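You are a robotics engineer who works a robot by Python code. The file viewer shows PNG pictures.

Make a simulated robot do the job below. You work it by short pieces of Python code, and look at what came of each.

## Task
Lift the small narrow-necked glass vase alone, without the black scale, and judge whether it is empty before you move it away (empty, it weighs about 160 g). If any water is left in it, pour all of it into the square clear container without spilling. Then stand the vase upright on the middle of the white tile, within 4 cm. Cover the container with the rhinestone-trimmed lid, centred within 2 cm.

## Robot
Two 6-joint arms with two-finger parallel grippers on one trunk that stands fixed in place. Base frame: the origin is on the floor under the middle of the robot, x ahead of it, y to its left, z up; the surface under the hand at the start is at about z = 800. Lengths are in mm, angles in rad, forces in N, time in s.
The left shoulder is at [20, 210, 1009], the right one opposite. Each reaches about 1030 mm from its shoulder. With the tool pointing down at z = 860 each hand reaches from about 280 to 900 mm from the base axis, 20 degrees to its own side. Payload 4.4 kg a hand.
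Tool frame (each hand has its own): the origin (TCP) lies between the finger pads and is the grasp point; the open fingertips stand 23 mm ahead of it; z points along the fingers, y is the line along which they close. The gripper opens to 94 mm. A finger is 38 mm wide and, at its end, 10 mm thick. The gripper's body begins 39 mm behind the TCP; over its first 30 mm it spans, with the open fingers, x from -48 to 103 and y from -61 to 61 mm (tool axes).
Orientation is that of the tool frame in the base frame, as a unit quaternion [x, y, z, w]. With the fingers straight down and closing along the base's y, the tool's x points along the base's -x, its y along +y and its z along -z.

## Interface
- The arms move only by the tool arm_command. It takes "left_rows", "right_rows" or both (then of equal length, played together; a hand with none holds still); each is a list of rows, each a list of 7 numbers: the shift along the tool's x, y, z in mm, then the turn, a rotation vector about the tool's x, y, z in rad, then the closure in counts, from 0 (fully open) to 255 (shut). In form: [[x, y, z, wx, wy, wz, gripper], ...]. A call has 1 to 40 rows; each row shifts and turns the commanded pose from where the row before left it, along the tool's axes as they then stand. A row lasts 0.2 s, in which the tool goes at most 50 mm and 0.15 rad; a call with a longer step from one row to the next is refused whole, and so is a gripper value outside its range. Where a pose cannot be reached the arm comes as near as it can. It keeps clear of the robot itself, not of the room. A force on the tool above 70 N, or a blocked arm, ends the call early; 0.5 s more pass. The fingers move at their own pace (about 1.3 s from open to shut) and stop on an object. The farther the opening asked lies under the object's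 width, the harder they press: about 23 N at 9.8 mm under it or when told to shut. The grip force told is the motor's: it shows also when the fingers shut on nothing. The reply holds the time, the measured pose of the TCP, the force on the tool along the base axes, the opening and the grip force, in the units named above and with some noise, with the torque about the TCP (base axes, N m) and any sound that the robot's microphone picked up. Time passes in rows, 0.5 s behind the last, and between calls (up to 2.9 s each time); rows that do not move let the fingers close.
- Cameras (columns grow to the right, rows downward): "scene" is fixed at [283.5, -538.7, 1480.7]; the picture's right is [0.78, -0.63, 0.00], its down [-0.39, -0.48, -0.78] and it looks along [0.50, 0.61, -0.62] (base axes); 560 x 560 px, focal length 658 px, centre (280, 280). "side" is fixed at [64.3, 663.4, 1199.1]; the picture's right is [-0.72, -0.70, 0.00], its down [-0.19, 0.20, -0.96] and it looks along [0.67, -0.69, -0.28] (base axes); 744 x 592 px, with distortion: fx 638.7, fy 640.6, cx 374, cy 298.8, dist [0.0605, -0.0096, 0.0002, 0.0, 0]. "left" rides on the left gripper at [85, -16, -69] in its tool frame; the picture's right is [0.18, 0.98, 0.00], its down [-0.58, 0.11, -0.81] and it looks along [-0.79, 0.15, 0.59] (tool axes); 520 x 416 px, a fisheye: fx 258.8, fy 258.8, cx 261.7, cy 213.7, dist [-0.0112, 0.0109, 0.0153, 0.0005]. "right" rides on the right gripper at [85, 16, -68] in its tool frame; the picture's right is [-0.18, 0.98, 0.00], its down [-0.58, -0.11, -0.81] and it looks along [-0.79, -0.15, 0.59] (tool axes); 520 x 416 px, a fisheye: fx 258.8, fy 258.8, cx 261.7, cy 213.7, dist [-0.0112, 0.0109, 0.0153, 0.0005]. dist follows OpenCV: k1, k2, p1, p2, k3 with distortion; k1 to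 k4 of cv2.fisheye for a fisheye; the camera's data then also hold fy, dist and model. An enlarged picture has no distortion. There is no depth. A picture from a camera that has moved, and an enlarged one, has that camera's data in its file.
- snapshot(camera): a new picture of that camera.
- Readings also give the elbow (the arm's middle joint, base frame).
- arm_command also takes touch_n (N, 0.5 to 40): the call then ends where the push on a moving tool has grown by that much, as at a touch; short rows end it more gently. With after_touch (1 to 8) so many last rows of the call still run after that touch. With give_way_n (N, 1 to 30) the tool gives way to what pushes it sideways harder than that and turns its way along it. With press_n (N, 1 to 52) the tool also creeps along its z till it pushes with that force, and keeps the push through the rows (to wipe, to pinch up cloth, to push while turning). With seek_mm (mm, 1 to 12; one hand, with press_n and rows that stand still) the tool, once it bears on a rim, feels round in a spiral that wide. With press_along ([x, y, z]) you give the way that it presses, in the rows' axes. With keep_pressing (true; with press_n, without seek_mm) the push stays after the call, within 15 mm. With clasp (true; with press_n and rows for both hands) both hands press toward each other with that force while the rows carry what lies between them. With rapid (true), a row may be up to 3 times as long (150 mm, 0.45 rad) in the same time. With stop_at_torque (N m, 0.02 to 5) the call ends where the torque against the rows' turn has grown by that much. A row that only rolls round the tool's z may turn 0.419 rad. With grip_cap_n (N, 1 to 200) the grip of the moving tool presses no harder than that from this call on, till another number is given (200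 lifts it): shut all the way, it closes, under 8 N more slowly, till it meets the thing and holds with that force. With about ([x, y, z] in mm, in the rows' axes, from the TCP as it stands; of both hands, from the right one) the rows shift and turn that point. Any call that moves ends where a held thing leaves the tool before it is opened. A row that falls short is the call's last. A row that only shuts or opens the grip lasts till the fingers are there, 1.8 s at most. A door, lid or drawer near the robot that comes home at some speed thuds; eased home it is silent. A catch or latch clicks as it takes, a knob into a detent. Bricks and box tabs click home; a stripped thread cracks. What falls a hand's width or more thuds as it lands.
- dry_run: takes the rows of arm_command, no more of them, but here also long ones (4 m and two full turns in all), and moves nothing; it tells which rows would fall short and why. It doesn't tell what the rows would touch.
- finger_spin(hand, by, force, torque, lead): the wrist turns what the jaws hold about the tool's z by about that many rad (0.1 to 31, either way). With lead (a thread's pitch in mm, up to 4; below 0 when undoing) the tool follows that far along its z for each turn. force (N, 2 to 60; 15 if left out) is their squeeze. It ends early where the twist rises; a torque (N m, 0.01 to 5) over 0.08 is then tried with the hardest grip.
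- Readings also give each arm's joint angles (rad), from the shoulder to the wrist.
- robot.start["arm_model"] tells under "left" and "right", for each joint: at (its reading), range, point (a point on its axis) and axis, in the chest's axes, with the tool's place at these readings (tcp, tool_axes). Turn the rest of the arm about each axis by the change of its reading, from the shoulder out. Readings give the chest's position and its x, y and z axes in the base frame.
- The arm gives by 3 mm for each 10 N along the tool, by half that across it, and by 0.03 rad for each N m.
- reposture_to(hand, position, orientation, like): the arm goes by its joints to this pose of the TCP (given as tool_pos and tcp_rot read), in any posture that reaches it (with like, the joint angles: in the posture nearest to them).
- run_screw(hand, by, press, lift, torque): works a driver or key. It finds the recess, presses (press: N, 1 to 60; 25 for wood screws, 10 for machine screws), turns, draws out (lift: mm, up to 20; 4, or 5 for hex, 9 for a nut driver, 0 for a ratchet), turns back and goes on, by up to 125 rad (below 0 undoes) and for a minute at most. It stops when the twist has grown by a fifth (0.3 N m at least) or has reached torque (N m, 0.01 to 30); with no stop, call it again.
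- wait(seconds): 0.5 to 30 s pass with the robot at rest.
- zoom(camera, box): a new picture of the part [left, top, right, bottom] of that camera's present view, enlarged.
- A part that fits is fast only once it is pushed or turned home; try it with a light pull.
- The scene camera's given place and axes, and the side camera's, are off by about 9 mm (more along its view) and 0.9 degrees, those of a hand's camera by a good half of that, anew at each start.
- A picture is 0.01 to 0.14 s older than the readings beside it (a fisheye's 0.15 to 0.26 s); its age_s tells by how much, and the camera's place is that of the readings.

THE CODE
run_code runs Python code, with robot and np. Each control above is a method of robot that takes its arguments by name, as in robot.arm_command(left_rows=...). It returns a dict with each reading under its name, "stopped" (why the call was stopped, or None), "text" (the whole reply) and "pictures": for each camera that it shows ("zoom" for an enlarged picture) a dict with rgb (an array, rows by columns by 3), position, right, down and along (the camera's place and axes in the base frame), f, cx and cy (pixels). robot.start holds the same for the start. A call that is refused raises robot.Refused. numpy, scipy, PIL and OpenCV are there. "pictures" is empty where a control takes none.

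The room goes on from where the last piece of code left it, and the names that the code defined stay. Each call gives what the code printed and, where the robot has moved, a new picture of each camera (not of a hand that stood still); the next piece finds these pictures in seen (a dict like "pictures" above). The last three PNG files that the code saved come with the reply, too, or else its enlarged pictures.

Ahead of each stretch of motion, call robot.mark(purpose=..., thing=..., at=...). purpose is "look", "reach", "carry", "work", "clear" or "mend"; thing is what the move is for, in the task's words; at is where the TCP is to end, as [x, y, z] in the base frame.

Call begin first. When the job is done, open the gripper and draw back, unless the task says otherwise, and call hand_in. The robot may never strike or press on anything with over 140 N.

Request:
begin()

```text
The code runs in /workdir/runs/start0.
t: 0.0
left_tool_pos: [616.4, 281.7, 1184.3]
left_tcp_rot: [0.0, 1.0, 0.0, 0.001]
left_force: [0.0, -0.7, 0.4]
left_ft_torque: [0.0, -0.03, 0.02]
left_opening: 94.3
left_grip_force: 0.0
left_joint angles: [-0.202, 0.407, 0.0, 1.492, -0.353, 1.33, 0.3]
left_elbow: [239.2, 308.2, 1414.2]
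right_tool_pos: [589.8, -217.2, 1202.2]
right_tcp_rot: [0.0, 1.0, 0.0, 0.0]
right_force: [0.1, 0.2, -1.4]
right_ft_torque: [-0.02, 0.01, 0.05]
right_opening: 94.4
right_grip_force: 0.1
right_joint angles: [-0.319, 0.375, 0.0, 1.555, -0.34, 1.34, 0.421]
right_elbow: [220.1, -292.8, 1424.2]
chest position: [0.2, -0.1, 1008.7]
chest axes: [[1.0, 0.0, 0.0], [0.0, 1.0, 0.0], [0.0, 0.0, 1.0]]
at 0 s; pictures: scene, right, left, side
```

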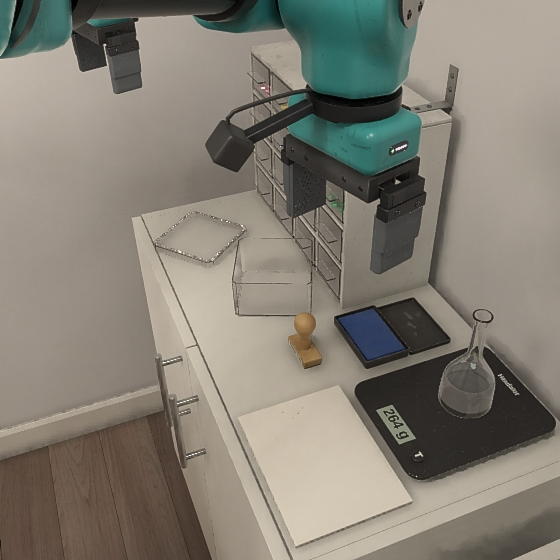

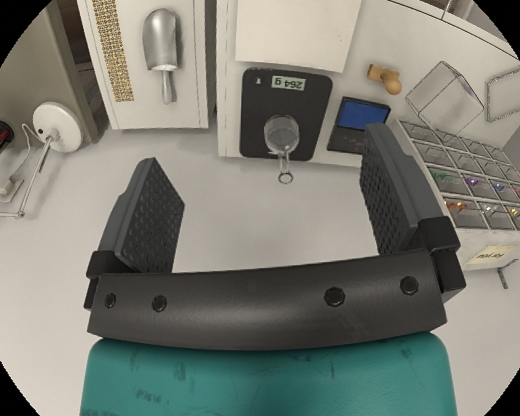

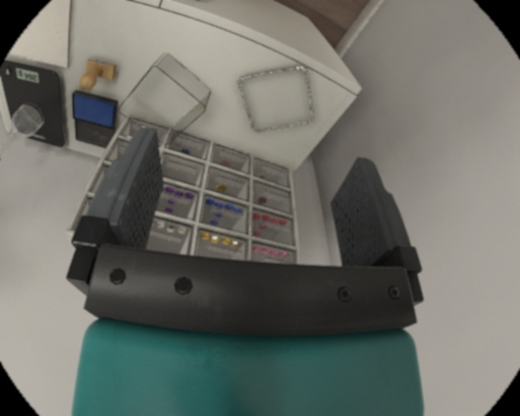

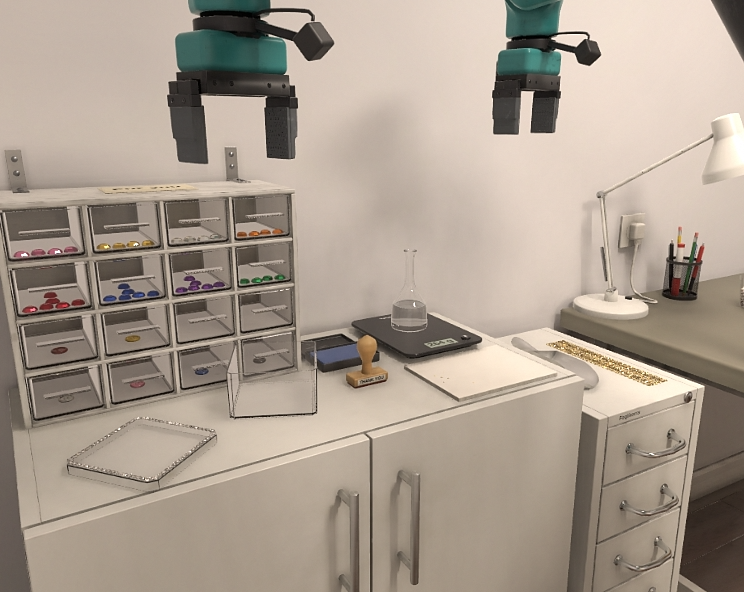

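```python
print(robot.start.keys())
print(robot.start['arm_model'])
for k,p in robot.start['pictures'].items():
    print(k,{a:b for a,b in p.items() if a!='rgb'})
from PIL import Image
import cv2
Z={}
def zoom(cam,box,name):
    r=robot.zoom(camera=cam,box=box)
    p=r['pictures']['zoom']
    Z[name]=p
    Image.fromarray(p['rgb']).save(name+'.png')
    print(name,p['rgb'].shape,{a:b for a,b in p.items() if a!='rgb'})
    return p
zoom('scene',[400,295,540,435],'sc_vase')
zoom('side',[355,235,465,345],'sd_vase')
zoom('right',[230,95,330,195],'r_vase')
```

```text
dict_keys(['stopped', 'text', 't', 'left_tool_pos', 'left_tcp_rot', 'left_force', 'left_ft_torque', 'left_opening', 'left_grip_force', 'left_joint angles', 'left_elbow', 'right_tool_pos', 'right_tcp_rot', 'right_force', 'right_ft_torque', 'right_opening', 'right_grip_force', 'right_joint angles', 'right_elbow', 'chest position', 'chest axes', 'pictures', 'arm_model'])
{'left': {'at': [-0.20159, 0.40684, 0.0, 1.49173, -0.35291, 1.33012, 0.30037], 'range': [[-2.25147, 2.25147], [-1.46608, 2.05949], [0.0, 0.0], [0.03491, 2.56563], [-2.86234, 2.86234], [-2.00713, 2.00713], [-3.00197, 3.00197]], 'point': [[20.0, 148.4, -167.7], [20.0, 209.6, 0.0], [74.4, 243.4, 124.8], [238.2, 309.4, 403.5], [361.0, 286.1, 412.7], [615.6, 280.9, 352.9], [615.7, 280.8, 282.9]], 'axis': [[0.0, 0.3429, 0.9394], [0.2002, 0.9203, -0.336], [0.0, 0.0, 0.0], [0.2002, 0.9203, -0.336], [-0.9276, 0.2884, 0.2373], [0.2969, 0.9549, -0.0002], [-0.001, 0.0005, 1.0]], 'slides': [False, False, False, False, False, False, False], 'tcp': [615.8, 280.8, 175.9], 'tool_axes': [[-1.0, 0.0011, -0.001], [0.0011, 1.0, -0.0005], [0.001, -0.0005, -1.0]]}, 'right': {'at': [-0.32009, 0.37507, 0.0, 1.55491, -0.34104, 1.33954, 0.42028], 'range': [[-2.25147, 2.25147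], [-1.46608, 2.05949], [0.0, 0.0], [0.03491, 2.56563], [-2.86234, 2.86234], [-2.00713, 2.00713], [-3.00197, 3.00197]], 'point': [[20.0, -148.4, -167.7], [20.0, -209.6, 0.0], [68.8, -239.2, 128.2], [218.8, -291.8, 417.2], [337.8, -253.6, 427.7], [590.5, -218.0, 369.9], [590.5, -218.0, 299.9]], 'axis': [[0.0, 0.3429, -0.9394], [-0.3146, 0.8917, 0.3255], [0.0, 0.0, 0.0], [-0.3146, 0.8917, 0.3255], [0.8887, 0.3972, -0.2291], [-0.4081, 0.913, 0.0], [0.0, 0.0, -1.0]], 'slides': [False, False, False, False, False, False, False], 'tcp': [590.5, -218.0, 192.9], 'tool_axes': [[-1.0, -0.0001, 0.0], [-0.0001, 1.0, 0.0], [0.0, 0.0, -1.0]]}}
scene {'position': array([ 283.5, -538.7, 1480.7]), 'right': array([ 0.7752, -0.6318,  0.    ]), 'down': array([-0.3921, -0.4811, -0.7841]), 'along': array([ 0.4954,  0.6078, -0.6206]), 'f': 657.5, 'cx': 280.0, 'cy': 280.0, 'age_s': 0.101}
right {'position': array([ 503.9, -200.8, 1270.1]), 'right': array([ 1.842e-01,  9.829e-01, -7.000e-04]), 'down': array([ 0.5813, -0.1085,  0.8065]), 'along': array([ 0.7925, -0.149 , -0.5913]), 'f': 258.8, 'cx': 261.7, 'cy': 213.7, 'fy': 258.8, 'dist': array([-0.0112,  0.0109,  0.0153,  0.0005]), 'model': 'fisheye', 'age_s': 0.222}
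left {'position': array([ 529.5,  265.6, 1253. ]), 'right': array([-1.841e-01,  9.829e-01, -5.000e-04]), 'down': array([0.579 , 0.1089, 0.808 ]), 'along': array([ 0.7942,  0.1484, -0.5891]), 'f': 258.8, 'cx': 261.7, 'cy': 213.7, 'fy': 258.8, 'dist': array([-0.0112,  0.0109,  0.0153,  0.0005]), 'model': 'fisheye', 'age_s': 0.19}
side {'position': array([  64.3,  663.4, 1199.1]), 'right': array([-0.7154, -0.6987,  0.    ]), 'down': array([-0.1932,  0.1978, -0.961 ]), 'along': array([ 0.6715, -0.6875, -0.2765]), 'f': 638.7, 'cx': 374.0, 'cy': 298.8, 'fy': 640.6, 'dist': array([ 0.0605, -0.0096,  0.0002,  0.    ,  0.    ]), 'model': 'radial', 'age_s': 0.117}
sc_vase (560, 560, 3) {'position': array([ 283.5, -538.7, 1480.7]), 'right': array([ 0.7752, -0.6318,  0.    ]), 'down': array([-0.3921, -0.4811, -0.7841]), 'along': array([ 0.4954,  0.6078, -0.6206]), 'f': 2630.1, 'cx': -480.0, 'cy': -60.0, 'age_s': 0.101}
sd_vase (590, 744, 3) {'position': array([  64.3,  663.4, 1199.1]), 'right': array([-0.7154, -0.6987,  0.    ]), 'down': array([-0.1932,  0.1978, -0.961 ]), 'along': array([ 0.6715, -0.6875, -0.2765]), 'f': 3438.2, 'cx': 178.4, 'cy': 342.2, 'age_s': 0.117}
r_vase (520, 520, 3) {'position': array([ 503.9, -200.8, 1270.1]), 'right': array([ 1.842e-01,  9.829e-01, -7.000e-04]), 'down': array([ 0.5813, -0.1085,  0.8065]), 'along': array([ 0.7925, -0.149 , -0.5913]), 'f': 1194.4, 'cx': 164.6, 'cy': 606.3, 'age_s': 0.222}
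at 0 s; pictures: sc_vase.png, sd_vase.png, r_vase.png
```

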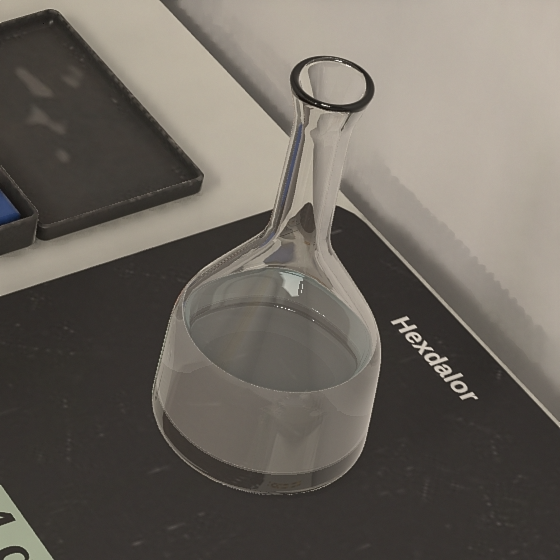

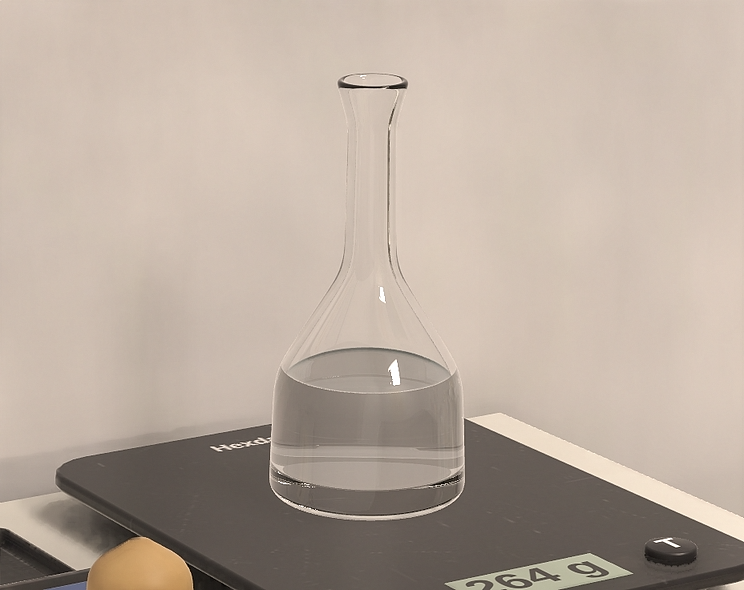

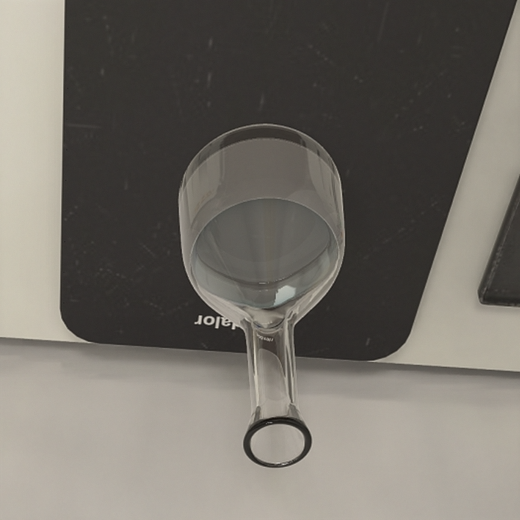

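```python
zoom('scene',[215,220,335,340],'sc_box')
zoom('side',[210,315,340,425],'sd_box')
zoom('right',[395,50,495,150],'r_box')
```

```text
sc_box (560, 560, 3) {'position': array([ 283.5, -538.7, 1480.7]), 'right': array([ 0.7752, -0.6318,  0.    ]), 'down': array([-0.3921, -0.4811, -0.7841]), 'along': array([ 0.4954,  0.6078, -0.6206]), 'f': 3068.4, 'cx': 303.3, 'cy': 280.0, 'age_s': 0.101}
sd_box (590, 744, 3) {'position': array([  64.3,  663.4, 1199.1]), 'right': array([-0.7154, -0.6987,  0.    ]), 'down': array([-0.1932,  0.1978, -0.961 ]), 'along': array([ 0.6715, -0.6875, -0.2765]), 'f': 3443.2, 'cx': 903.5, 'cy': -86.7, 'age_s': 0.117}
r_box (520, 520, 3) {'position': array([ 503.9, -200.8, 1270.1]), 'right': array([ 1.842e-01,  9.829e-01, -7.000e-04]), 'down': array([ 0.5813, -0.1085,  0.8065]), 'along': array([ 0.7925, -0.149 , -0.5913]), 'f': 561.0, 'cx': -326.0, 'cy': 634.4, 'age_s': 0.222}
at 0 s; pictures: sc_box.png, sd_box.png, r_box.png
```

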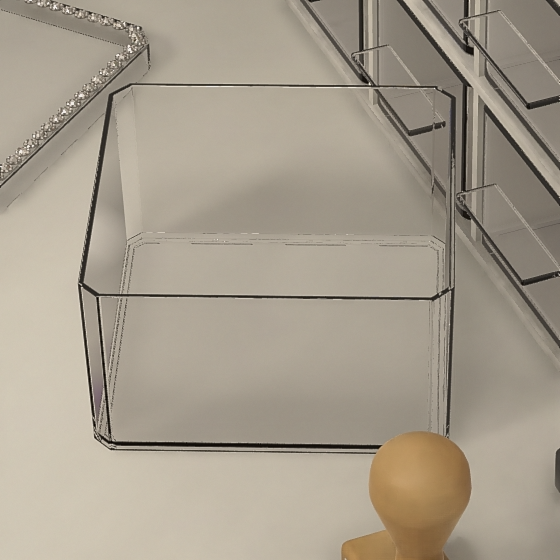

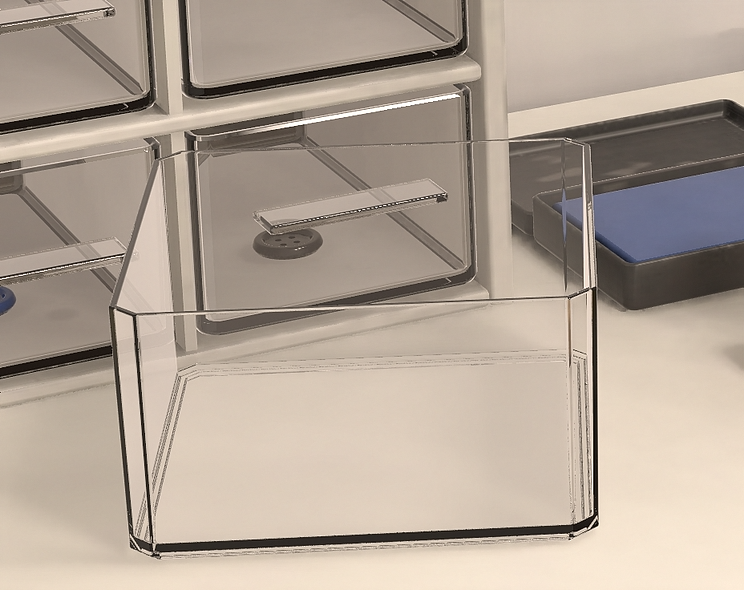

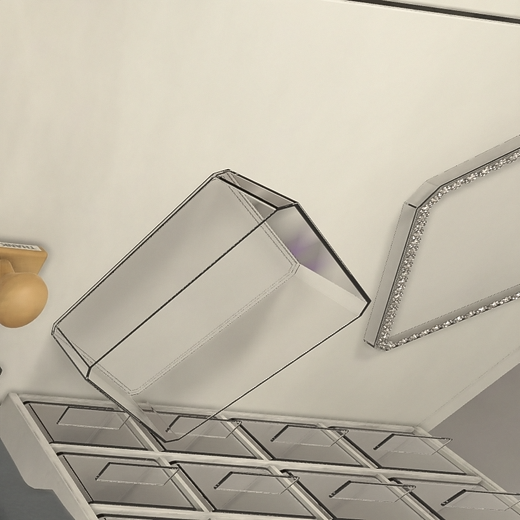

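```python
zoom('scene',[145,185,255,295],'sc_lid')
zoom('side',[55,390,230,520],'sd_lid')
zoom('left',[225,50,325,150],'l_lid')
```

```text
sc_lid (560, 560, 3) {'position': array([ 283.5, -538.7, 1480.7]), 'right': array([ 0.7752, -0.6318,  0.    ]), 'down': array([-0.3921, -0.4811, -0.7841]), 'along': array([ 0.4954,  0.6078, -0.6206]), 'f': 3347.4, 'cx': 687.3, 'cy': 483.6, 'age_s': 0.101}
sd_lid (590, 744, 3) {'position': array([  64.3,  663.4, 1199.1]), 'right': array([-0.7154, -0.6987,  0.    ]), 'down': array([-0.1932,  0.1978, -0.961 ]), 'along': array([ 0.6715, -0.6875, -0.2765]), 'f': 2769.0, 'cx': 1362.2, 'cy': -372.5, 'age_s': 0.117}
l_lid (520, 520, 3) {'position': array([ 529.5,  265.6, 1253. ]), 'right': array([-1.841e-01,  9.829e-01, -5.000e-04]), 'down': array([0.579 , 0.1089, 0.808 ]), 'along': array([ 0.7942,  0.1484, -0.5891]), 'f': 1038.2, 'cx': 194.9, 'cy': 781.1, 'age_s': 0.19}
at 0 s; pictures: sc_lid.png, sd_lid.png, l_lid.png
```

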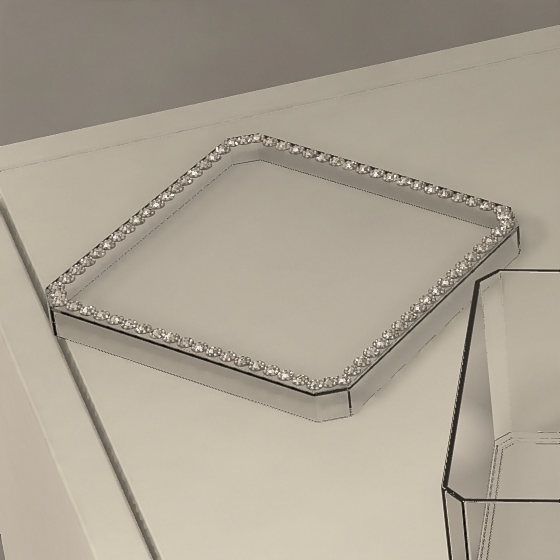

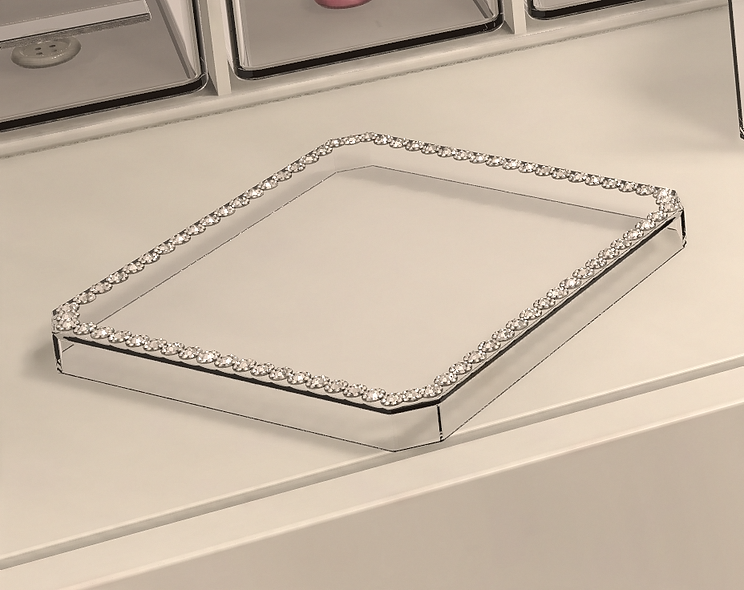

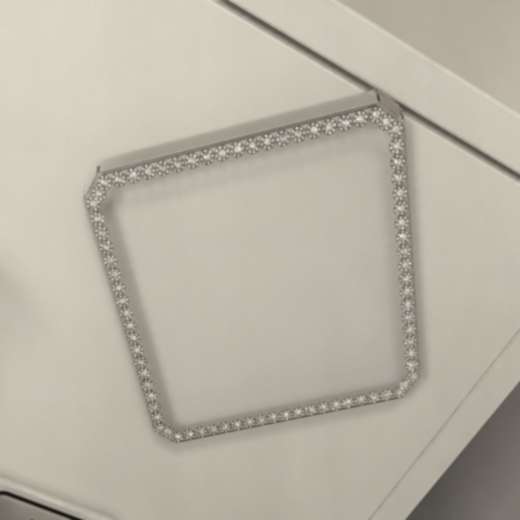

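```python
zoom('scene',[230,370,420,560],'sc_tile')
zoom('side',[390,300,590,440],'sd_tile')
zoom('left',[115,45,220,150],'l_box')
```

```text
sc_tile (560, 560, 3) {'position': array([ 283.5, -538.7, 1480.7]), 'right': array([ 0.7752, -0.6318,  0.    ]), 'down': array([-0.3921, -0.4811, -0.7841]), 'along': array([ 0.4954,  0.6078, -0.6206]), 'f': 1937.9, 'cx': 147.4, 'cy': -265.3, 'age_s': 0.101}
sd_tile (590, 744, 3) {'position': array([  64.3,  663.4, 1199.1]), 'right': array([-0.7154, -0.6987,  0.    ]), 'down': array([-0.1932,  0.1978, -0.961 ]), 'along': array([ 0.6715, -0.6875, -0.2765]), 'f': 2392.8, 'cx': -60.0, 'cy': 29.7, 'age_s': 0.117}
l_box (520, 520, 3) {'position': array([ 529.5,  265.6, 1253. ]), 'right': array([-1.841e-01,  9.829e-01, -5.000e-04]), 'down': array([0.579 , 0.1089, 0.808 ]), 'along': array([ 0.7942,  0.1484, -0.5891]), 'f': 834.0, 'cx': 647.1, 'cy': 731.4, 'age_s': 0.19}
at 0 s; pictures: sc_tile.png, sd_tile.png, l_box.png
```

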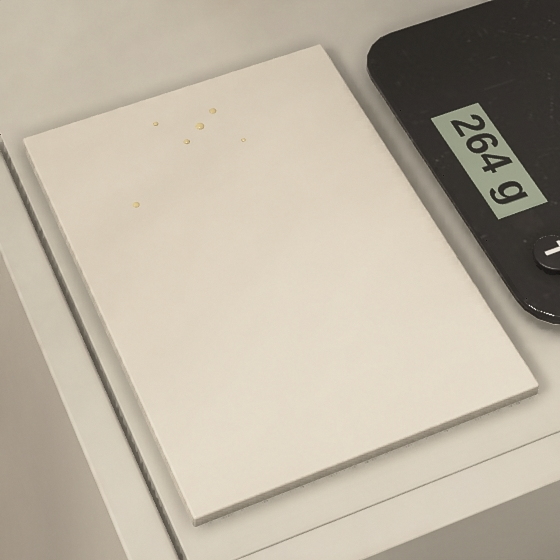

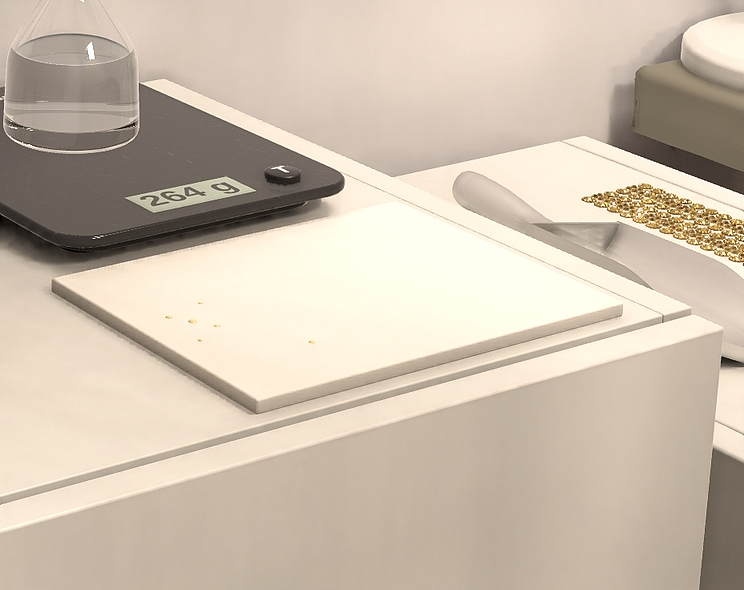

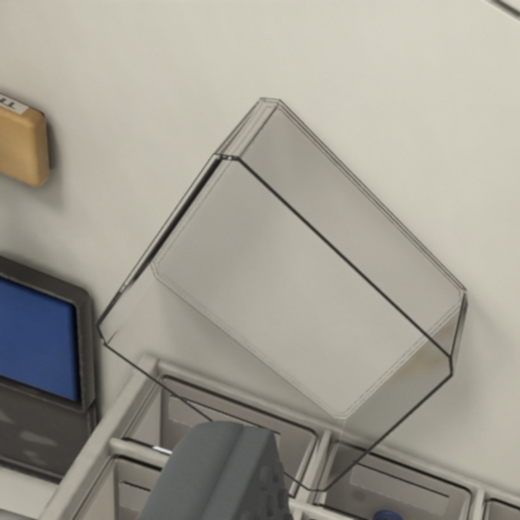

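```python
np.set_printoptions(precision=1,suppress=True,linewidth=160)
from scipy.spatial.transform import Rotation as Rot
from scipy.optimize import least_squares
for k,p in robot.start['pictures'].items(): Z[k+'0']=p
def camray(p,uv):
    fx=p['f'];fy=p.get('fy',fx)
    K=np.array([[fx,0,p['cx']],[0,fy,p['cy']],[0,0,1.]])
    pt=np.array([[uv]],float)
    m=p.get('model')
    if m=='fisheye': xy=cv2.fisheye.undistortPoints(pt,K,np.array(p['dist']))[0,0]
    elif m=='radial': xy=cv2.undistortPoints(pt,K,np.array(p['dist']))[0,0]
    else: xy=np.array([(uv[0]-p['cx'])/fx,(uv[1]-p['cy'])/fy])
    d=np.array([xy[0],xy[1],1.]);return d/np.linalg.norm(d)
def camR(p): return np.stack([p['right'],p['down'],p['along']],1)
def ray(n,uv):
    p=Z[n]; d=camR(p)@camray(p,uv); return np.array(p['position']),d/np.linalg.norm(d)
def tri(obs,rayf=None):
    rayf=rayf or ray
    A=np.zeros((3,3));b=np.zeros(3);rs=[]
    for n,uv in obs:
        o,d=rayf(n,uv);M=np.eye(3)-np.outer(d,d);A+=M;b+=M@o;rs.append((o,M))
    X=np.linalg.solve(A,b)
    return X,np.array([np.linalg.norm(M@(X-o)) for o,M in rs])
def onz(n,uv,z,rayf=None):
    o,d=(rayf or ray)(n,uv);return o+d*(z-o[2])/d[2]
print('mouth',tri([('sc_vase',(332.5,83.5)),('sd_vase',(372.5,81)),('r_vase',(277.5,442.5))]))
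print('tile', tri([('sc_tile',(23,137)),('sd_tile',(257,400))]),tri([('sc_tile',(320,44)),('sd_tile',(51,279))]),tri([('sc_tile',(538,386)),('sd_tile',(399,203))]),tri([('sc_tile',(194,518)),('sd_tile',(622,304))]),sep='\n')
print('lid')
print(tri([('sc_lid',(57,297)),('sd_lid',(668,203)),('l_lid',(99,190))]))
print(tri([('sc_lid',(243,140)),('sd_lid',(411,397)),('l_lid',(385,121))]))
print(tri([('sc_lid',(506,217)),('sd_lid',(66,318)),('l_lid',(408,387))]))
print(tri([('sc_lid',(331,382)),('sd_lid',(350,140)),('l_lid',(168,431))]))
print('box top')
print(tri([('sc_box',(89,290)),('sd_box',(578,142)),('l_box',(229,156)),('r_box',(288,206))]))
print(tri([('sc_box',(121,89)),('sd_box',(582,292)),('l_box',(229,156)),('r_box',(288,206))]))
for uv in [(89,290),(121,89),(445,91),(443,293)]: print(onz('sc_box',uv,870))
for uv in [(578,142),(582,292),(123,310),(177,154)]: print(onz('sd_box',uv,870))
for uv in [(229,156),(451,366),(308,489),(100,330)]: print(onz('l_box',uv,870))
for uv in [(288,206),(365,307),(165,440),(89,374)]: print(onz('r_box',uv,870))
```

```text
mouth (array([ 842.8, -227.2,  952.6]), array([8.4, 3.1, 9.6]))
tile
(array([597.8, -59.8, 791.2]), array([6., 6.]))
(array([ 744.2, -101.3,  789.3]), array([4., 4.]))
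(array([ 684.2, -292.1,  791.3]), array([4.2, 4.2]))
(array([ 539.4, -248.6,  792.5]), array([4.9, 4.9]))
lid
(array([704.6, 283.4, 836.9]), array([16.5, 15.7, 24.3]))
(array([743.2, 362.5, 799. ]), array([69.5, 23.1, 50.9]))
(array([892.2, 404.9, 735.5]), array([51.8, 19.7, 63.9]))
(array([832.3, 311. , 784.1]), array([44.7, 24.8, 21.1]))
box top
(array([699.8, 118.6, 879.1]), array([26.5, 20.6, 13.4, 19.3]))
(array([705.8, 129.8, 881.7]), array([57.1, 22. , 17.2, 22.8]))
[714.7  98.7 870. ]
[789.5 182.5 870. ]
[876.1 110.4 870. ]
[801.3  26.1 870. ]
[766.6  75.2 870. ]
[681.7 146.3 870. ]
[753.9 233.1 870. ]
[838.9 159.5 870. ]
[692.2 125.4 870. ]
[766.6 212.6 870. ]
[855.3 134.1 870. ]
[778.8  50.6 870. ]
[686.1 133.6 870. ]
[759.9 222.7 870. ]
[849.3 143.  870. ]
[776.8  59.5 870. ]
at 0 s; pictures: none, as the robot has not moved
```

```python
for n,l in [('sc_lid',[(57,297),(243,140),(506,217),(331,382)]),('sd_lid',[(668,203),(411,397),(66,318),(350,140)]),('l_lid',[(99,190),(385,121),(408,387),(168,431)])]:
    print(n,[onz(n,uv,815) for uv in l])
```

```text
sc_lid [array([711.9, 330.9, 815. ]), array([816.9, 374.6, 815. ]), array([861.5, 272.7, 815. ]), array([757.3, 230.6, 815. ])]
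sd_lid [array([718.2, 283.3, 815. ]), array([674.5, 386. , 815. ]), array([777.4, 431.9, 815. ]), array([822.8, 329.1, 815. ])]
l_lid [array([730.6, 263.8, 815. ]), array([685.3, 368.5, 815. ]), array([791.8, 416.6, 815. ]), array([836.4, 309.4, 815. ])]
at 0 s; pictures: none, as the robot has not moved
```

```python
zoom('right',[225,0,385,160],'r_tile')
zoom('scene',[330,270,560,500],'sc_scale')
zoom('side',[290,290,490,400],'sd_scale')
```

```text
r_tile (520, 520, 3) {'position': array([ 503.9, -200.8, 1270.1]), 'right': array([ 0.2,  1. , -0. ]), 'down': array([ 0.6, -0.1,  0.8]), 'along': array([ 0.8, -0.1, -0.6]), 'f': 528.5, 'cx': 126.9, 'cy': 631.8, 'age_s': 0.222}
sc_scale (560, 560, 3) {'position': array([ 283.5, -538.7, 1480.7]), 'right': array([ 0.8, -0.6,  0. ]), 'down': array([-0.4, -0.5, -0.8]), 'along': array([ 0.5,  0.6, -0.6]), 'f': 1600.9, 'cx': -121.7, 'cy': 24.3, 'age_s': 0.101}
sd_scale (590, 744, 3) {'position': array([  64.3,  663.4, 1199.1]), 'right': array([-0.7, -0.7,  0. ]), 'down': array([-0.2,  0.2, -1. ]), 'along': array([ 0.7, -0.7, -0.3]), 'f': 2379.4, 'cx': 312.5, 'cy': 123.5, 'age_s': 0.117}
at 0 s; pictures: r_tile.png, sc_scale.png, sd_scale.png
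```

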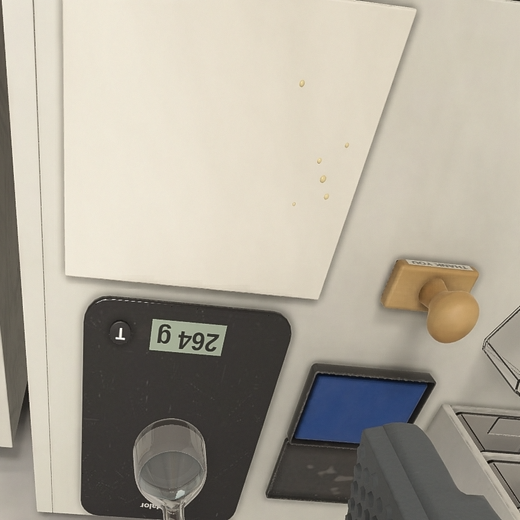

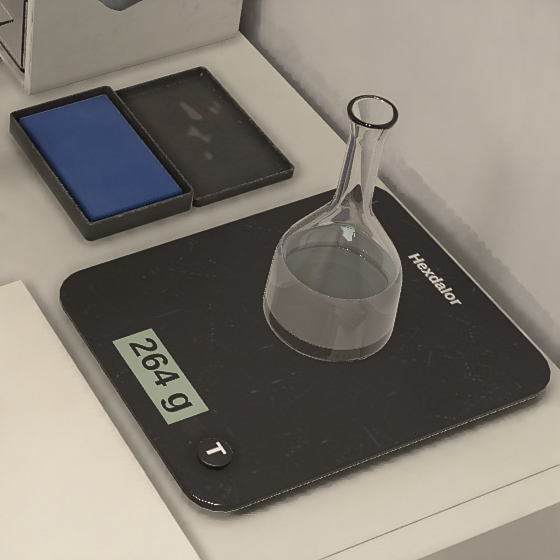

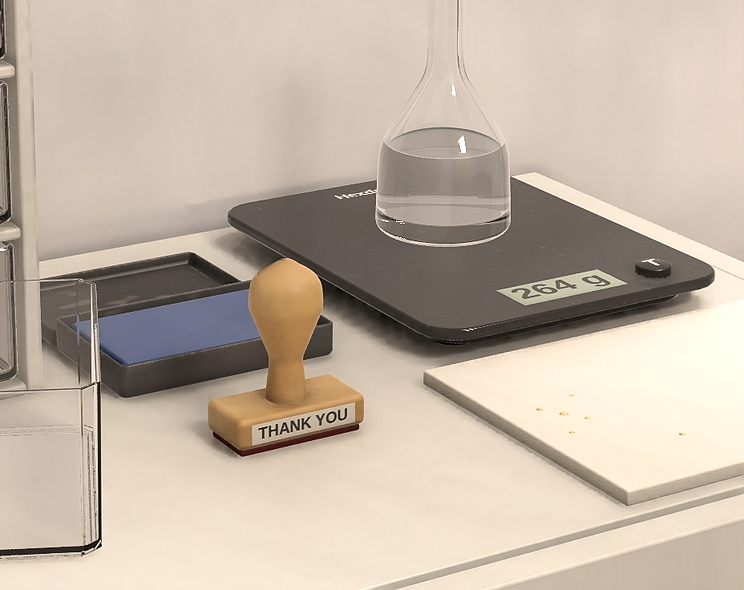

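```python
zoom('scene',[270,120,440,290],'sc_rg')
zoom('side',[150,50,330,180],'sd_lg')
zoom('side',[475,45,590,145],'sd_rg')
```

```text
sc_rg (560, 560, 3) {'position': array([ 283.5, -538.7, 1480.7]), 'right': array([ 0.8, -0.6,  0. ]), 'down': array([-0.4, -0.5, -0.8]), 'along': array([ 0.5,  0.6, -0.6]), 'f': 2165.9, 'cx': 32.9, 'cy': 527.1, 'age_s': 0.101}
sd_lg (590, 744, 3) {'position': array([  64.3,  663.4, 1199.1]), 'right': array([-0.7, -0.7,  0. ]), 'down': array([-0.2,  0.2, -1. ]), 'along': array([ 0.7, -0.7, -0.3]), 'f': 2663.1, 'cx': 925.7, 'cy': 1052.3, 'age_s': 0.117}
sd_rg (590, 744, 3) {'position': array([  64.3,  663.4, 1199.1]), 'right': array([-0.7, -0.7,  0. ]), 'down': array([-0.2,  0.2, -1. ]), 'along': array([ 0.7, -0.7, -0.3]), 'f': 3821.7, 'cx': -567.2, 'cy': 1498.6, 'age_s': 0.117}
at 0 s; pictures: sc_rg.png, sd_lg.png, sd_rg.png
```

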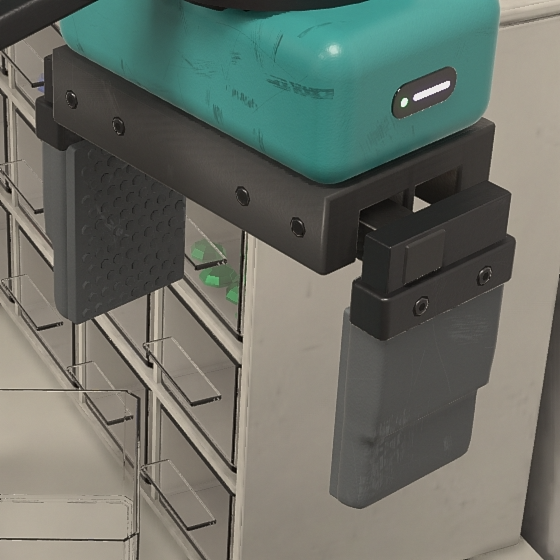

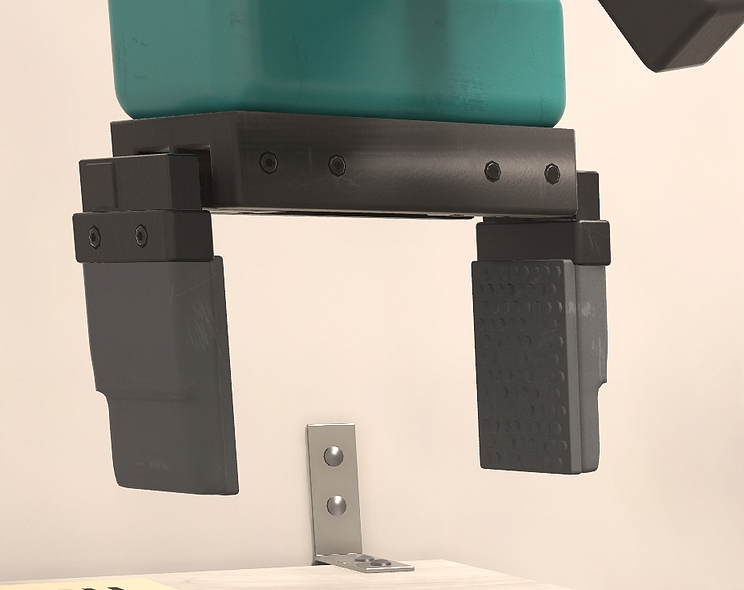

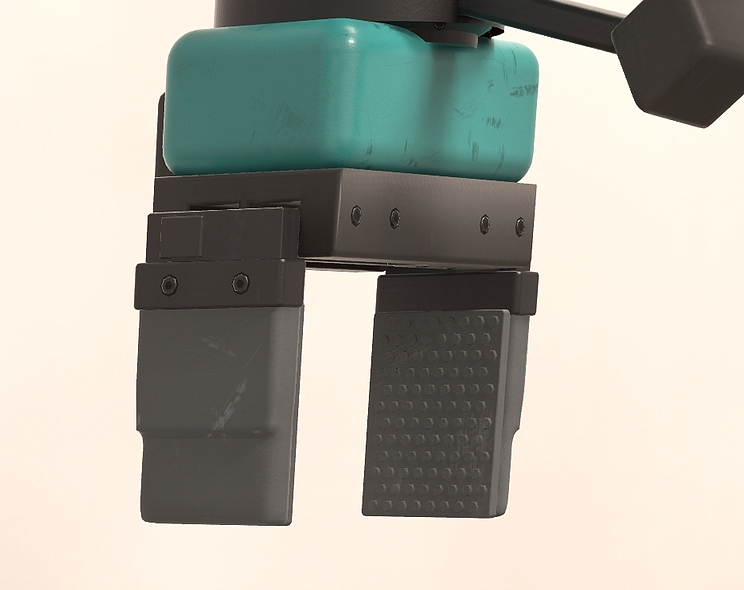

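```python
zoom('scene',[60,0,170,110],'sc_lg')
zoom('side',[0,150,330,440],'sd_cab')
zoom('scene',[220,30,500,310],'sc_cab')
```

```text
sc_lg (560, 560, 3) {'position': array([ 283.5, -538.7, 1480.7]), 'right': array([ 0.8, -0.6,  0. ]), 'down': array([-0.4, -0.5, -0.8]), 'along': array([ 0.5,  0.6, -0.6]), 'f': 3347.4, 'cx': 1120.0, 'cy': 1425.5, 'age_s': 0.101}
sd_cab (590, 744, 3) {'position': array([  64.3,  663.4, 1199.1]), 'right': array([-0.7, -0.7,  0. ]), 'down': array([-0.2,  0.2, -1. ]), 'along': array([ 0.7, -0.7, -0.3]), 'f': 1308.0, 'cx': 763.0, 'cy': 302.6, 'age_s': 0.117}
sc_cab (560, 560, 3) {'position': array([ 283.5, -538.7, 1480.7]), 'right': array([ 0.8, -0.6,  0. ]), 'down': array([-0.4, -0.5, -0.8]), 'along': array([ 0.5,  0.6, -0.6]), 'f': 1315.0, 'cx': 120.0, 'cy': 500.0, 'age_s': 0.101}
at 0 s; pictures: sc_lg.png, sd_cab.png, sc_cab.png
```

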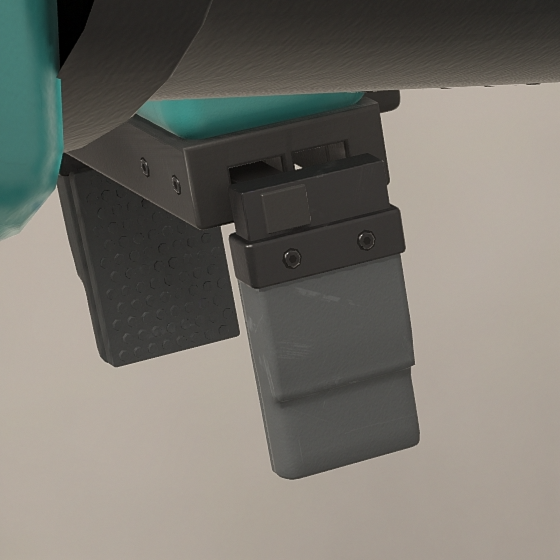

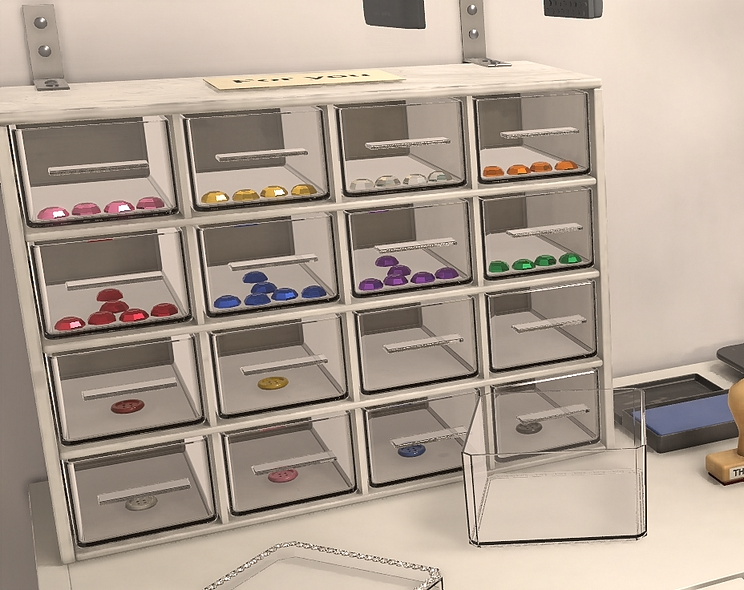

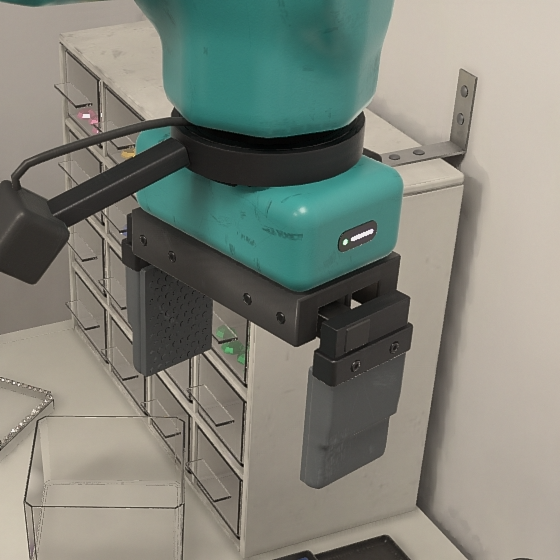

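```python
S=robot.start
TL=np.array([616.1,281.3,1184.4]);TR=np.array([590.2,-217.6,1202.0])
pts={
'mouth':[('sc_vase',(332.5,83.5)),('sd_vase',(372.5,81)),('r_vase',(277.5,442.5))],
't1':[('sc_tile',(23,137)),('sd_tile',(257,400)),('r_tile',(417,9))],
't2':[('sc_tile',(320,44)),('sd_tile',(51,279)),('r_tile',(318.5,299))],
't3':[('sc_tile',(538,386)),('sd_tile',(399,203)),('r_tile',(65,275))],
't4':[('sc_tile',(194,518)),('sd_tile',(622,304))],
'd1':[('sc_tile',(136.5,204.5)),('sd_tile',(311,341.5)),('r_tile',(302,83.5))],
'd2':[('sc_tile',(200,126)),('sd_tile',(192,320.5)),('r_tile',(323,179))],
'T':[('sc_scale',(215,449)),('sd_scale',(653,263)),('r_tile',(120.5,334))],
'lc1':[('sc_scale',(112,342)),('sd_scale',(527,307)),('r_tile',(227,325))],
'lc2':[('sc_scale',(151,328.5)),('sd_scale',(497,291)),('r_tile',(220,356))],
'lc3':[('sc_scale',(209,410)),('sd_scale',(596,270)),('r_tile',(150,349.5))],
'lc4':[('sc_scale',(168,424.5)),('sd_scale',(627,284)),('r_tile',(152.5,319))],
'l1':[('sc_lid',(331,382)),('sd_lid',(668,203)),('l_lid',(99,190))],
'l2':[('sc_lid',(57,297)),('sd_lid',(411,397)),('l_lid',(385,121))],
'l3':[('sc_lid',(243,140)),('sd_lid',(66,318)),('l_lid',(408,387))],
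'l4':[('sc_lid',(506,217)),('sd_lid',(350,140)),('l_lid',(168,431))],
'b1':[('sc_box',(89,290)),('sd_box',(582,292)),('l_box',(229,156)),('r_box',(288,206))],
'b2':[('sc_box',(121,89)),('sd_box',(123,310)),('l_box',(451,366)),('r_box',(365,307))],
'b3':[('sc_box',(445,91)),('sd_box',(177,154)),('l_box',(308,489)),('r_box',(165,440))],
'b4':[('sc_box',(443,293)),('sd_box',(578,142)),('l_box',(100,330)),('r_box',(89,374))],
'bb1':[('sc_box',(102,443)),('sd_box',(586,533)),('l_box',(270,98)),('r_box',(223,171))],
}
known=[('sd_lg',(482,468),TL+[19,-47.15,-23]),('sd_lg',(573,474),TL+[-19,-47.15,-23]),('sd_lg',(238,494),TL+[-19,47.15,-23]),
('sd_rg',(363,515),TR+[19,-47.2,-23]),('sd_rg',(489,517),TR+[-19,-47.2,-23]),('sd_rg',(291,525),TR+[-19,47.2,-23]),
('sc_rg',(76,324),TR+[-19,47.2,-23]),('sc_rg',(184,278),TR+[19,47.2,-23]),('sc_rg',(330,495),TR+[-19,-47.2,-23]),
('sc_lg',(114,367),TL+[-19,47.15,-23]),('sc_lg',(240,335),TL+[19,47.15,-23])]
def camof(n):
    if n.startswith('sc'):return 0
    if n.startswith('sd') or n.startswith('side'):return 1
    if n.startswith('l'):return 2
    return 3
names=list(pts)
def pose(n,c):
    p=Z[n];k=camof(n);return np.array(p['position'])+c[k,:3],Rot.from_rotvec(c[k,3:]).as_matrix()@camR(p)
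def res1(n,uv,X,c):
    o,R=pose(n,c);v=R.T@(X-o);v/=np.linalg.norm(v);return (v-camray(Z[n],uv))
def fun(x):
    c=x[:24].reshape(4,6);P=x[24:].reshape(-1,3);r=[]
    for k in range(4):
        s=1 if k<2 else .55
        r+=list(c[k,:3]/(6*s))+list(c[k,3:]/(0.01*s))
    for nm,X in zip(names,P):
        for n,uv in pts[nm]: r+=list(res1(n,uv,X,c)/(0.0006 if camof(n)<2 else 0.0013))
    for n,uv,X in known: r+=list(res1(n,uv,X,c)/0.0012)
    D=dict(zip(names,P))
    for g in ['t','l','b']:
        zz=np.array([D[g+str(i)][2] for i in range(1,5)]);r+=list((zz-zz.mean())/0.3)
    return np.array(r)
x0=np.concatenate([np.zeros(24)]+[tri(pts[n])[0] for n in names])
sol=least_squares(fun,x0,x_scale='jac')
C=sol.x[:24].reshape(4,6);P=dict(zip(names,sol.x[24:].reshape(-1,3)))
print(sol.cost,C[:,:3],np.degrees(C[:,3:]))
def ray2(n,uv):
    o,R=pose(n,C);d=R@camray(Z[n],uv);return o,d/np.linalg.norm(d)
for n in names: print(n,P[n],tri(pts[n],ray2)[1])
for g in 'tlb':
    Q=np.array([P[g+str(i)] for i in range(1,5)]);E=np.roll(Q,-1,0)-Q
    print(g,Q.mean(0),np.linalg.norm(E,axis=1),np.degrees(np.arctan2(E[:,1],E[:,0])))
```

```text
43.068796440617014 [[-10.5  -8.4   6.9]
 [ -2.7   1.1   4.6]
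 [ -1.1   2.1   0.6]
 [  1.6  -0.2  -4.7]] [[ 1.   0.7  1.4]
 [-0.2 -0.1 -0.6]
 [ 0.1  0.1 -0. ]
 [-0.1 -0.1 -0.6]]
mouth [ 816.8 -221.8  967.7] [0.3 0.7 0.5]
t1 [570.5 -47.8 807.3] [0.6 0.2 0.6]
t2 [713.3 -88.6 807.2] [0.2 0.2 0.1]
t3 [ 658.  -280.   807.3] [0.2 0.7 0.5]
t4 [ 516.  -238.6  807.2] [0. 0.]
d1 [ 587.9 -109.5  807.8] [0.1 0.4 0.3]
d2 [637.2 -92.6 807.9] [0.2 0.4 0.2]
T [ 702.4 -245.6  822.1] [0.3 0.3 0.1]
lc1 [ 713.4 -161.3  818.7] [0.2 0.4 0.2]
lc2 [ 736.7 -167.9  819. ] [0.2 0.1 0.3]
lc3 [ 720.8 -224.8  818.6] [0.3 0.3 0.3]
lc4 [ 697.4 -218.6  819. ] [0.2 0.2 0.2]
l1 [730.1 266.2 812.7] [0.9 0.4 0.6]
l2 [684.3 372.3 812.7] [0.4 0.7 0.5]
l3 [790.5 419.  812.9] [0.4 0.5 0.8]
l4 [836.6 312.3 812.8] [0.3 0.5 0.6]
b1 [690.  127.3 869.8] [0.5 0.5 0.6 0.4]
b2 [764.5 215.2 869.9] [0.4 0.2 0.3 0.7]
b3 [852.2 137.8 870. ] [1.8 0.7 0.9 1.7]
b4 [777.7  52.5 869.9] [0.6 0.5 1.  1. ]
bb1 [690.6 127.3 802.9] [0.3 0.7 0.9 0.9]
t [ 614.5 -163.7  807.2] [148.6 199.3 147.9 198.4] [ -15.9 -106.1  163.7   74.1]
l [760.4 342.5 812.8] [115.6 116.  116.2 116.1] [ 113.3   23.7  -66.6 -156.6]
b [771.1 133.2 869.9] [115.2 116.9 113.2 115.3] [  49.7  -41.4 -131.1  139.5]
at 0 s; pictures: none, as the robot has not moved
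```

```python
zoom('side',[470,0,620,140],'sd_rh')
zoom('scene',[190,0,450,260],'sc_rh')
zoom('side',[150,0,350,170],'sd_lh')
print('cab front right bottom',tri([('sc_cab',(245,557)),('sd_cab',(613,449))],ray2), onz('sd_box',(513,308),801,ray2), onz('sc_scale',(28,97),801,ray2))
print('cab front left bottom',onz('sd_cab',(68,563),801,ray2))
print('cab back right bottom',onz('sc_cab',(417,507),801,ray2))
print('cab front left top',tri([('sc_cab',(60,37)),('sd_cab',(-10,113))],ray2))
print('stamp top',tri([('sc_box',(420,482)),('sd_scale',(286,295)),('r_tile',(453,316))],ray2))
print('counter',onz('scene0',(132,217),801,ray2),onz('side0',(24,530),801,ray2),onz('side0',(584,379),801,ray2),onz('side0',(8,389),801,ray2),onz('sd_tile',(163,79),801,ray2))
print('scale',[onz('sc_scale',uv,819,ray2) for uv in [(55,280),(205,520),(560,385),(380,180)]])
# vase profile
ax=P['mouth'][:2]
def prof(n,uv):
    o,d=ray2(n,uv); t=((ax-o[:2])@d[:2])/(d[:2]@d[:2]); X=o+t*d
    return np.cross(d[:2]/np.linalg.norm(d[:2]),X[:2]-ax),X[2]
for a,b in [((337,83),(408,83)),((347,125),(397,125)),((346,190),(397,190)),((344,250),(398,250)),((339,275),(403,275)),((310,320),(430,320)),((281,365),(457,365)),((274,390),(463,390)),((271,430),(464,430)),((269,480),(465,480))]:
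    print(np.array(prof('sd_vase',a)),np.array(prof('sd_vase',b)))
print(onz('sd_vase',(367,520),819,ray2))
```

```text
sd_rh (590, 744, 3) {'position': array([  64.3,  663.4, 1199.1]), 'right': array([-0.7, -0.7,  0. ]), 'down': array([-0.2,  0.2, -1. ]), 'along': array([ 0.7, -0.7, -0.3]), 'f': 2741.3, 'cx': -353.3, 'cy': 1261.7, 'age_s': 0.117}
sc_rh (560, 560, 3) {'position': array([ 283.5, -538.7, 1480.7]), 'right': array([ 0.8, -0.6,  0. ]), 'down': array([-0.4, -0.5, -0.8]), 'along': array([ 0.5,  0.6, -0.6]), 'f': 1416.2, 'cx': 193.8, 'cy': 603.1, 'age_s': 0.101}
sd_lh (590, 744, 3) {'position': array([  64.3,  663.4, 1199.1]), 'right': array([-0.7, -0.7,  0. ]), 'down': array([-0.2,  0.2, -1. ]), 'along': array([ 0.7, -0.7, -0.3]), 'f': 2256.3, 'cx': 805.8, 'cy': 1039.6, 'age_s': 0.117}
cab front right bottom (array([832.3,  34.8, 800.9]), array([0., 0.])) [825.3  39.  801. ] [828.7  33.2 801. ]
cab front left bottom [938.6 414.1 801. ]
cab back right bottom [986.6  -8.1 801. ]
cab front left top (array([ 941.7,  416.4, 1096.9]), array([2., 2.]))
stamp top (array([719. ,  -7.3, 862.6]), array([0.5, 0.8, 0.9]))
counter [698.8 497.8 801. ] [709.9 496.2 801. ] [ 479.5 -258.2  801. ] [1099.   387.3  801. ] [ 881.4 -378.1  801. ]
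scale [array([ 720.2, -109. ,  819. ]), array([ 670.1, -269.6,  819. ]), array([ 874.3, -327.9,  819. ]), array([ 925.9, -171.2,  819. ])]
[ 12.8 967.5] [-11.6 967.9]
[  9.1 952.8] [ -8.1 953. ]
[  9.1 929.8] [ -8.5 930. ]
[  9.5 908.3] [ -9.3 908.6]
[ 11.1 899.3] [-11.2 899.6]
[ 21.1 882.8] [-20.9 883.6]
[ 31.1 866.3] [-30.8 867.5]
[ 33.5 857.2] [-33.1 858.4]
[ 34.4 842.4] [-33.8 843.7]
[ 34.9 823.8] [-34.6 825.2]
[ 797.8 -199.7  819. ]
at 0 s; pictures: sd_rh.png, sc_rh.png, sd_lh.png
```

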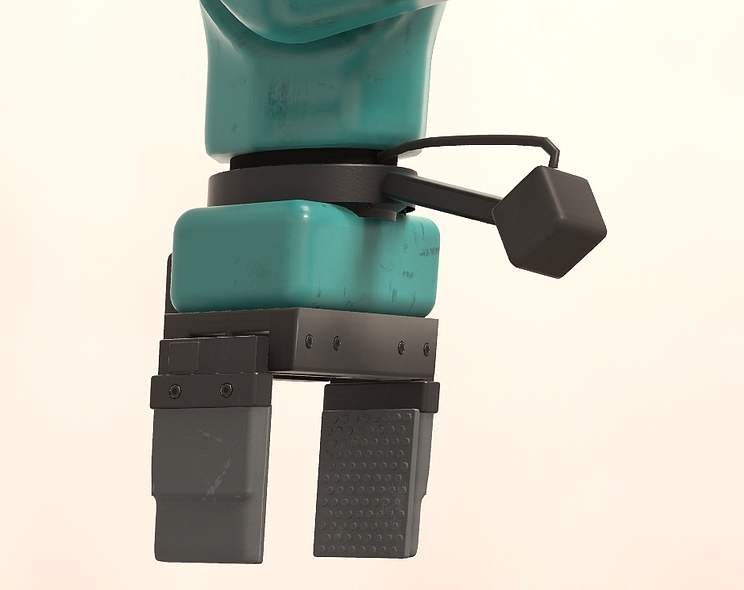

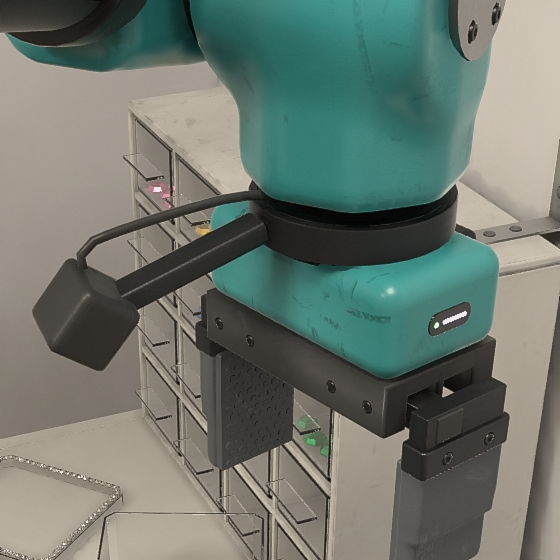

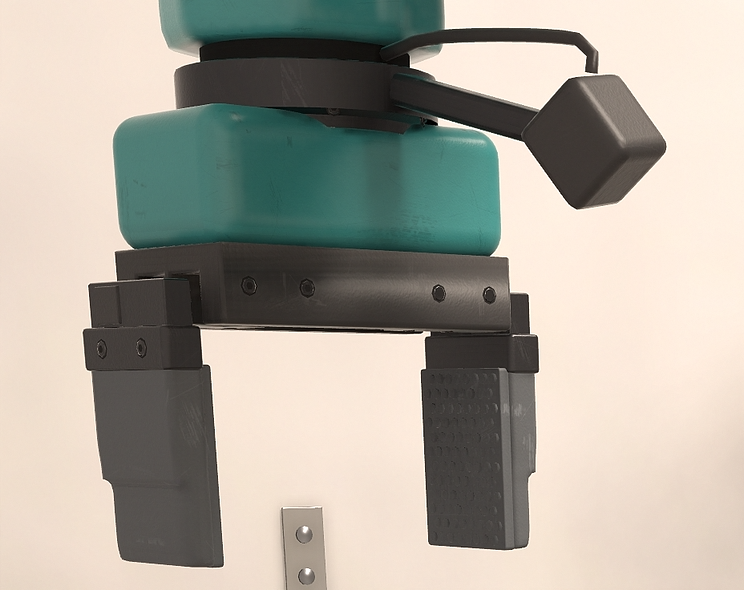

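```python
zoom('scene',[275,215,370,310],'sc_h')
zoom('side',[220,290,340,385],'sd_h')
zoom('right',[385,100,475,190],'r_h')
nn=np.array([0.9603,-0.279,0]);tt=np.array([0.279,0.9603,0])
def nt(X): return np.array([X@nn,X@tt,X[2]])
print(nt(onz('scene0',(0,462),0,ray2)),nt(onz('scene0',(160,411),0,ray2)))
```

```text
sc_h (560, 560, 3) {'position': array([ 283.5, -538.7, 1480.7]), 'right': array([ 0.8, -0.6,  0. ]), 'down': array([-0.4, -0.5, -0.8]), 'along': array([ 0.5,  0.6, -0.6]), 'f': 3875.9, 'cx': 29.5, 'cy': 383.2, 'age_s': 0.101}
sd_h (590, 744, 3) {'position': array([  64.3,  663.4, 1199.1]), 'right': array([-0.7, -0.7,  0. ]), 'down': array([-0.2,  0.2, -1. ]), 'along': array([ 0.7, -0.7, -0.3]), 'f': 3976.8, 'cx': 955.4, 'cy': 54.9, 'age_s': 0.117}
r_h (520, 520, 3) {'position': array([ 503.9, -200.8, 1270.1]), 'right': array([ 0.2,  1. , -0. ]), 'down': array([ 0.6, -0.1,  0.8]), 'along': array([ 0.8, -0.1, -0.6]), 'f': 794.1, 'cx': -412.2, 'cy': 547.8, 'age_s': 0.222}
[ 80.6 881.3  -0. ] [530.5 890.2   0. ]
at 0 s; pictures: sc_h.png, sd_h.png, r_h.png
```

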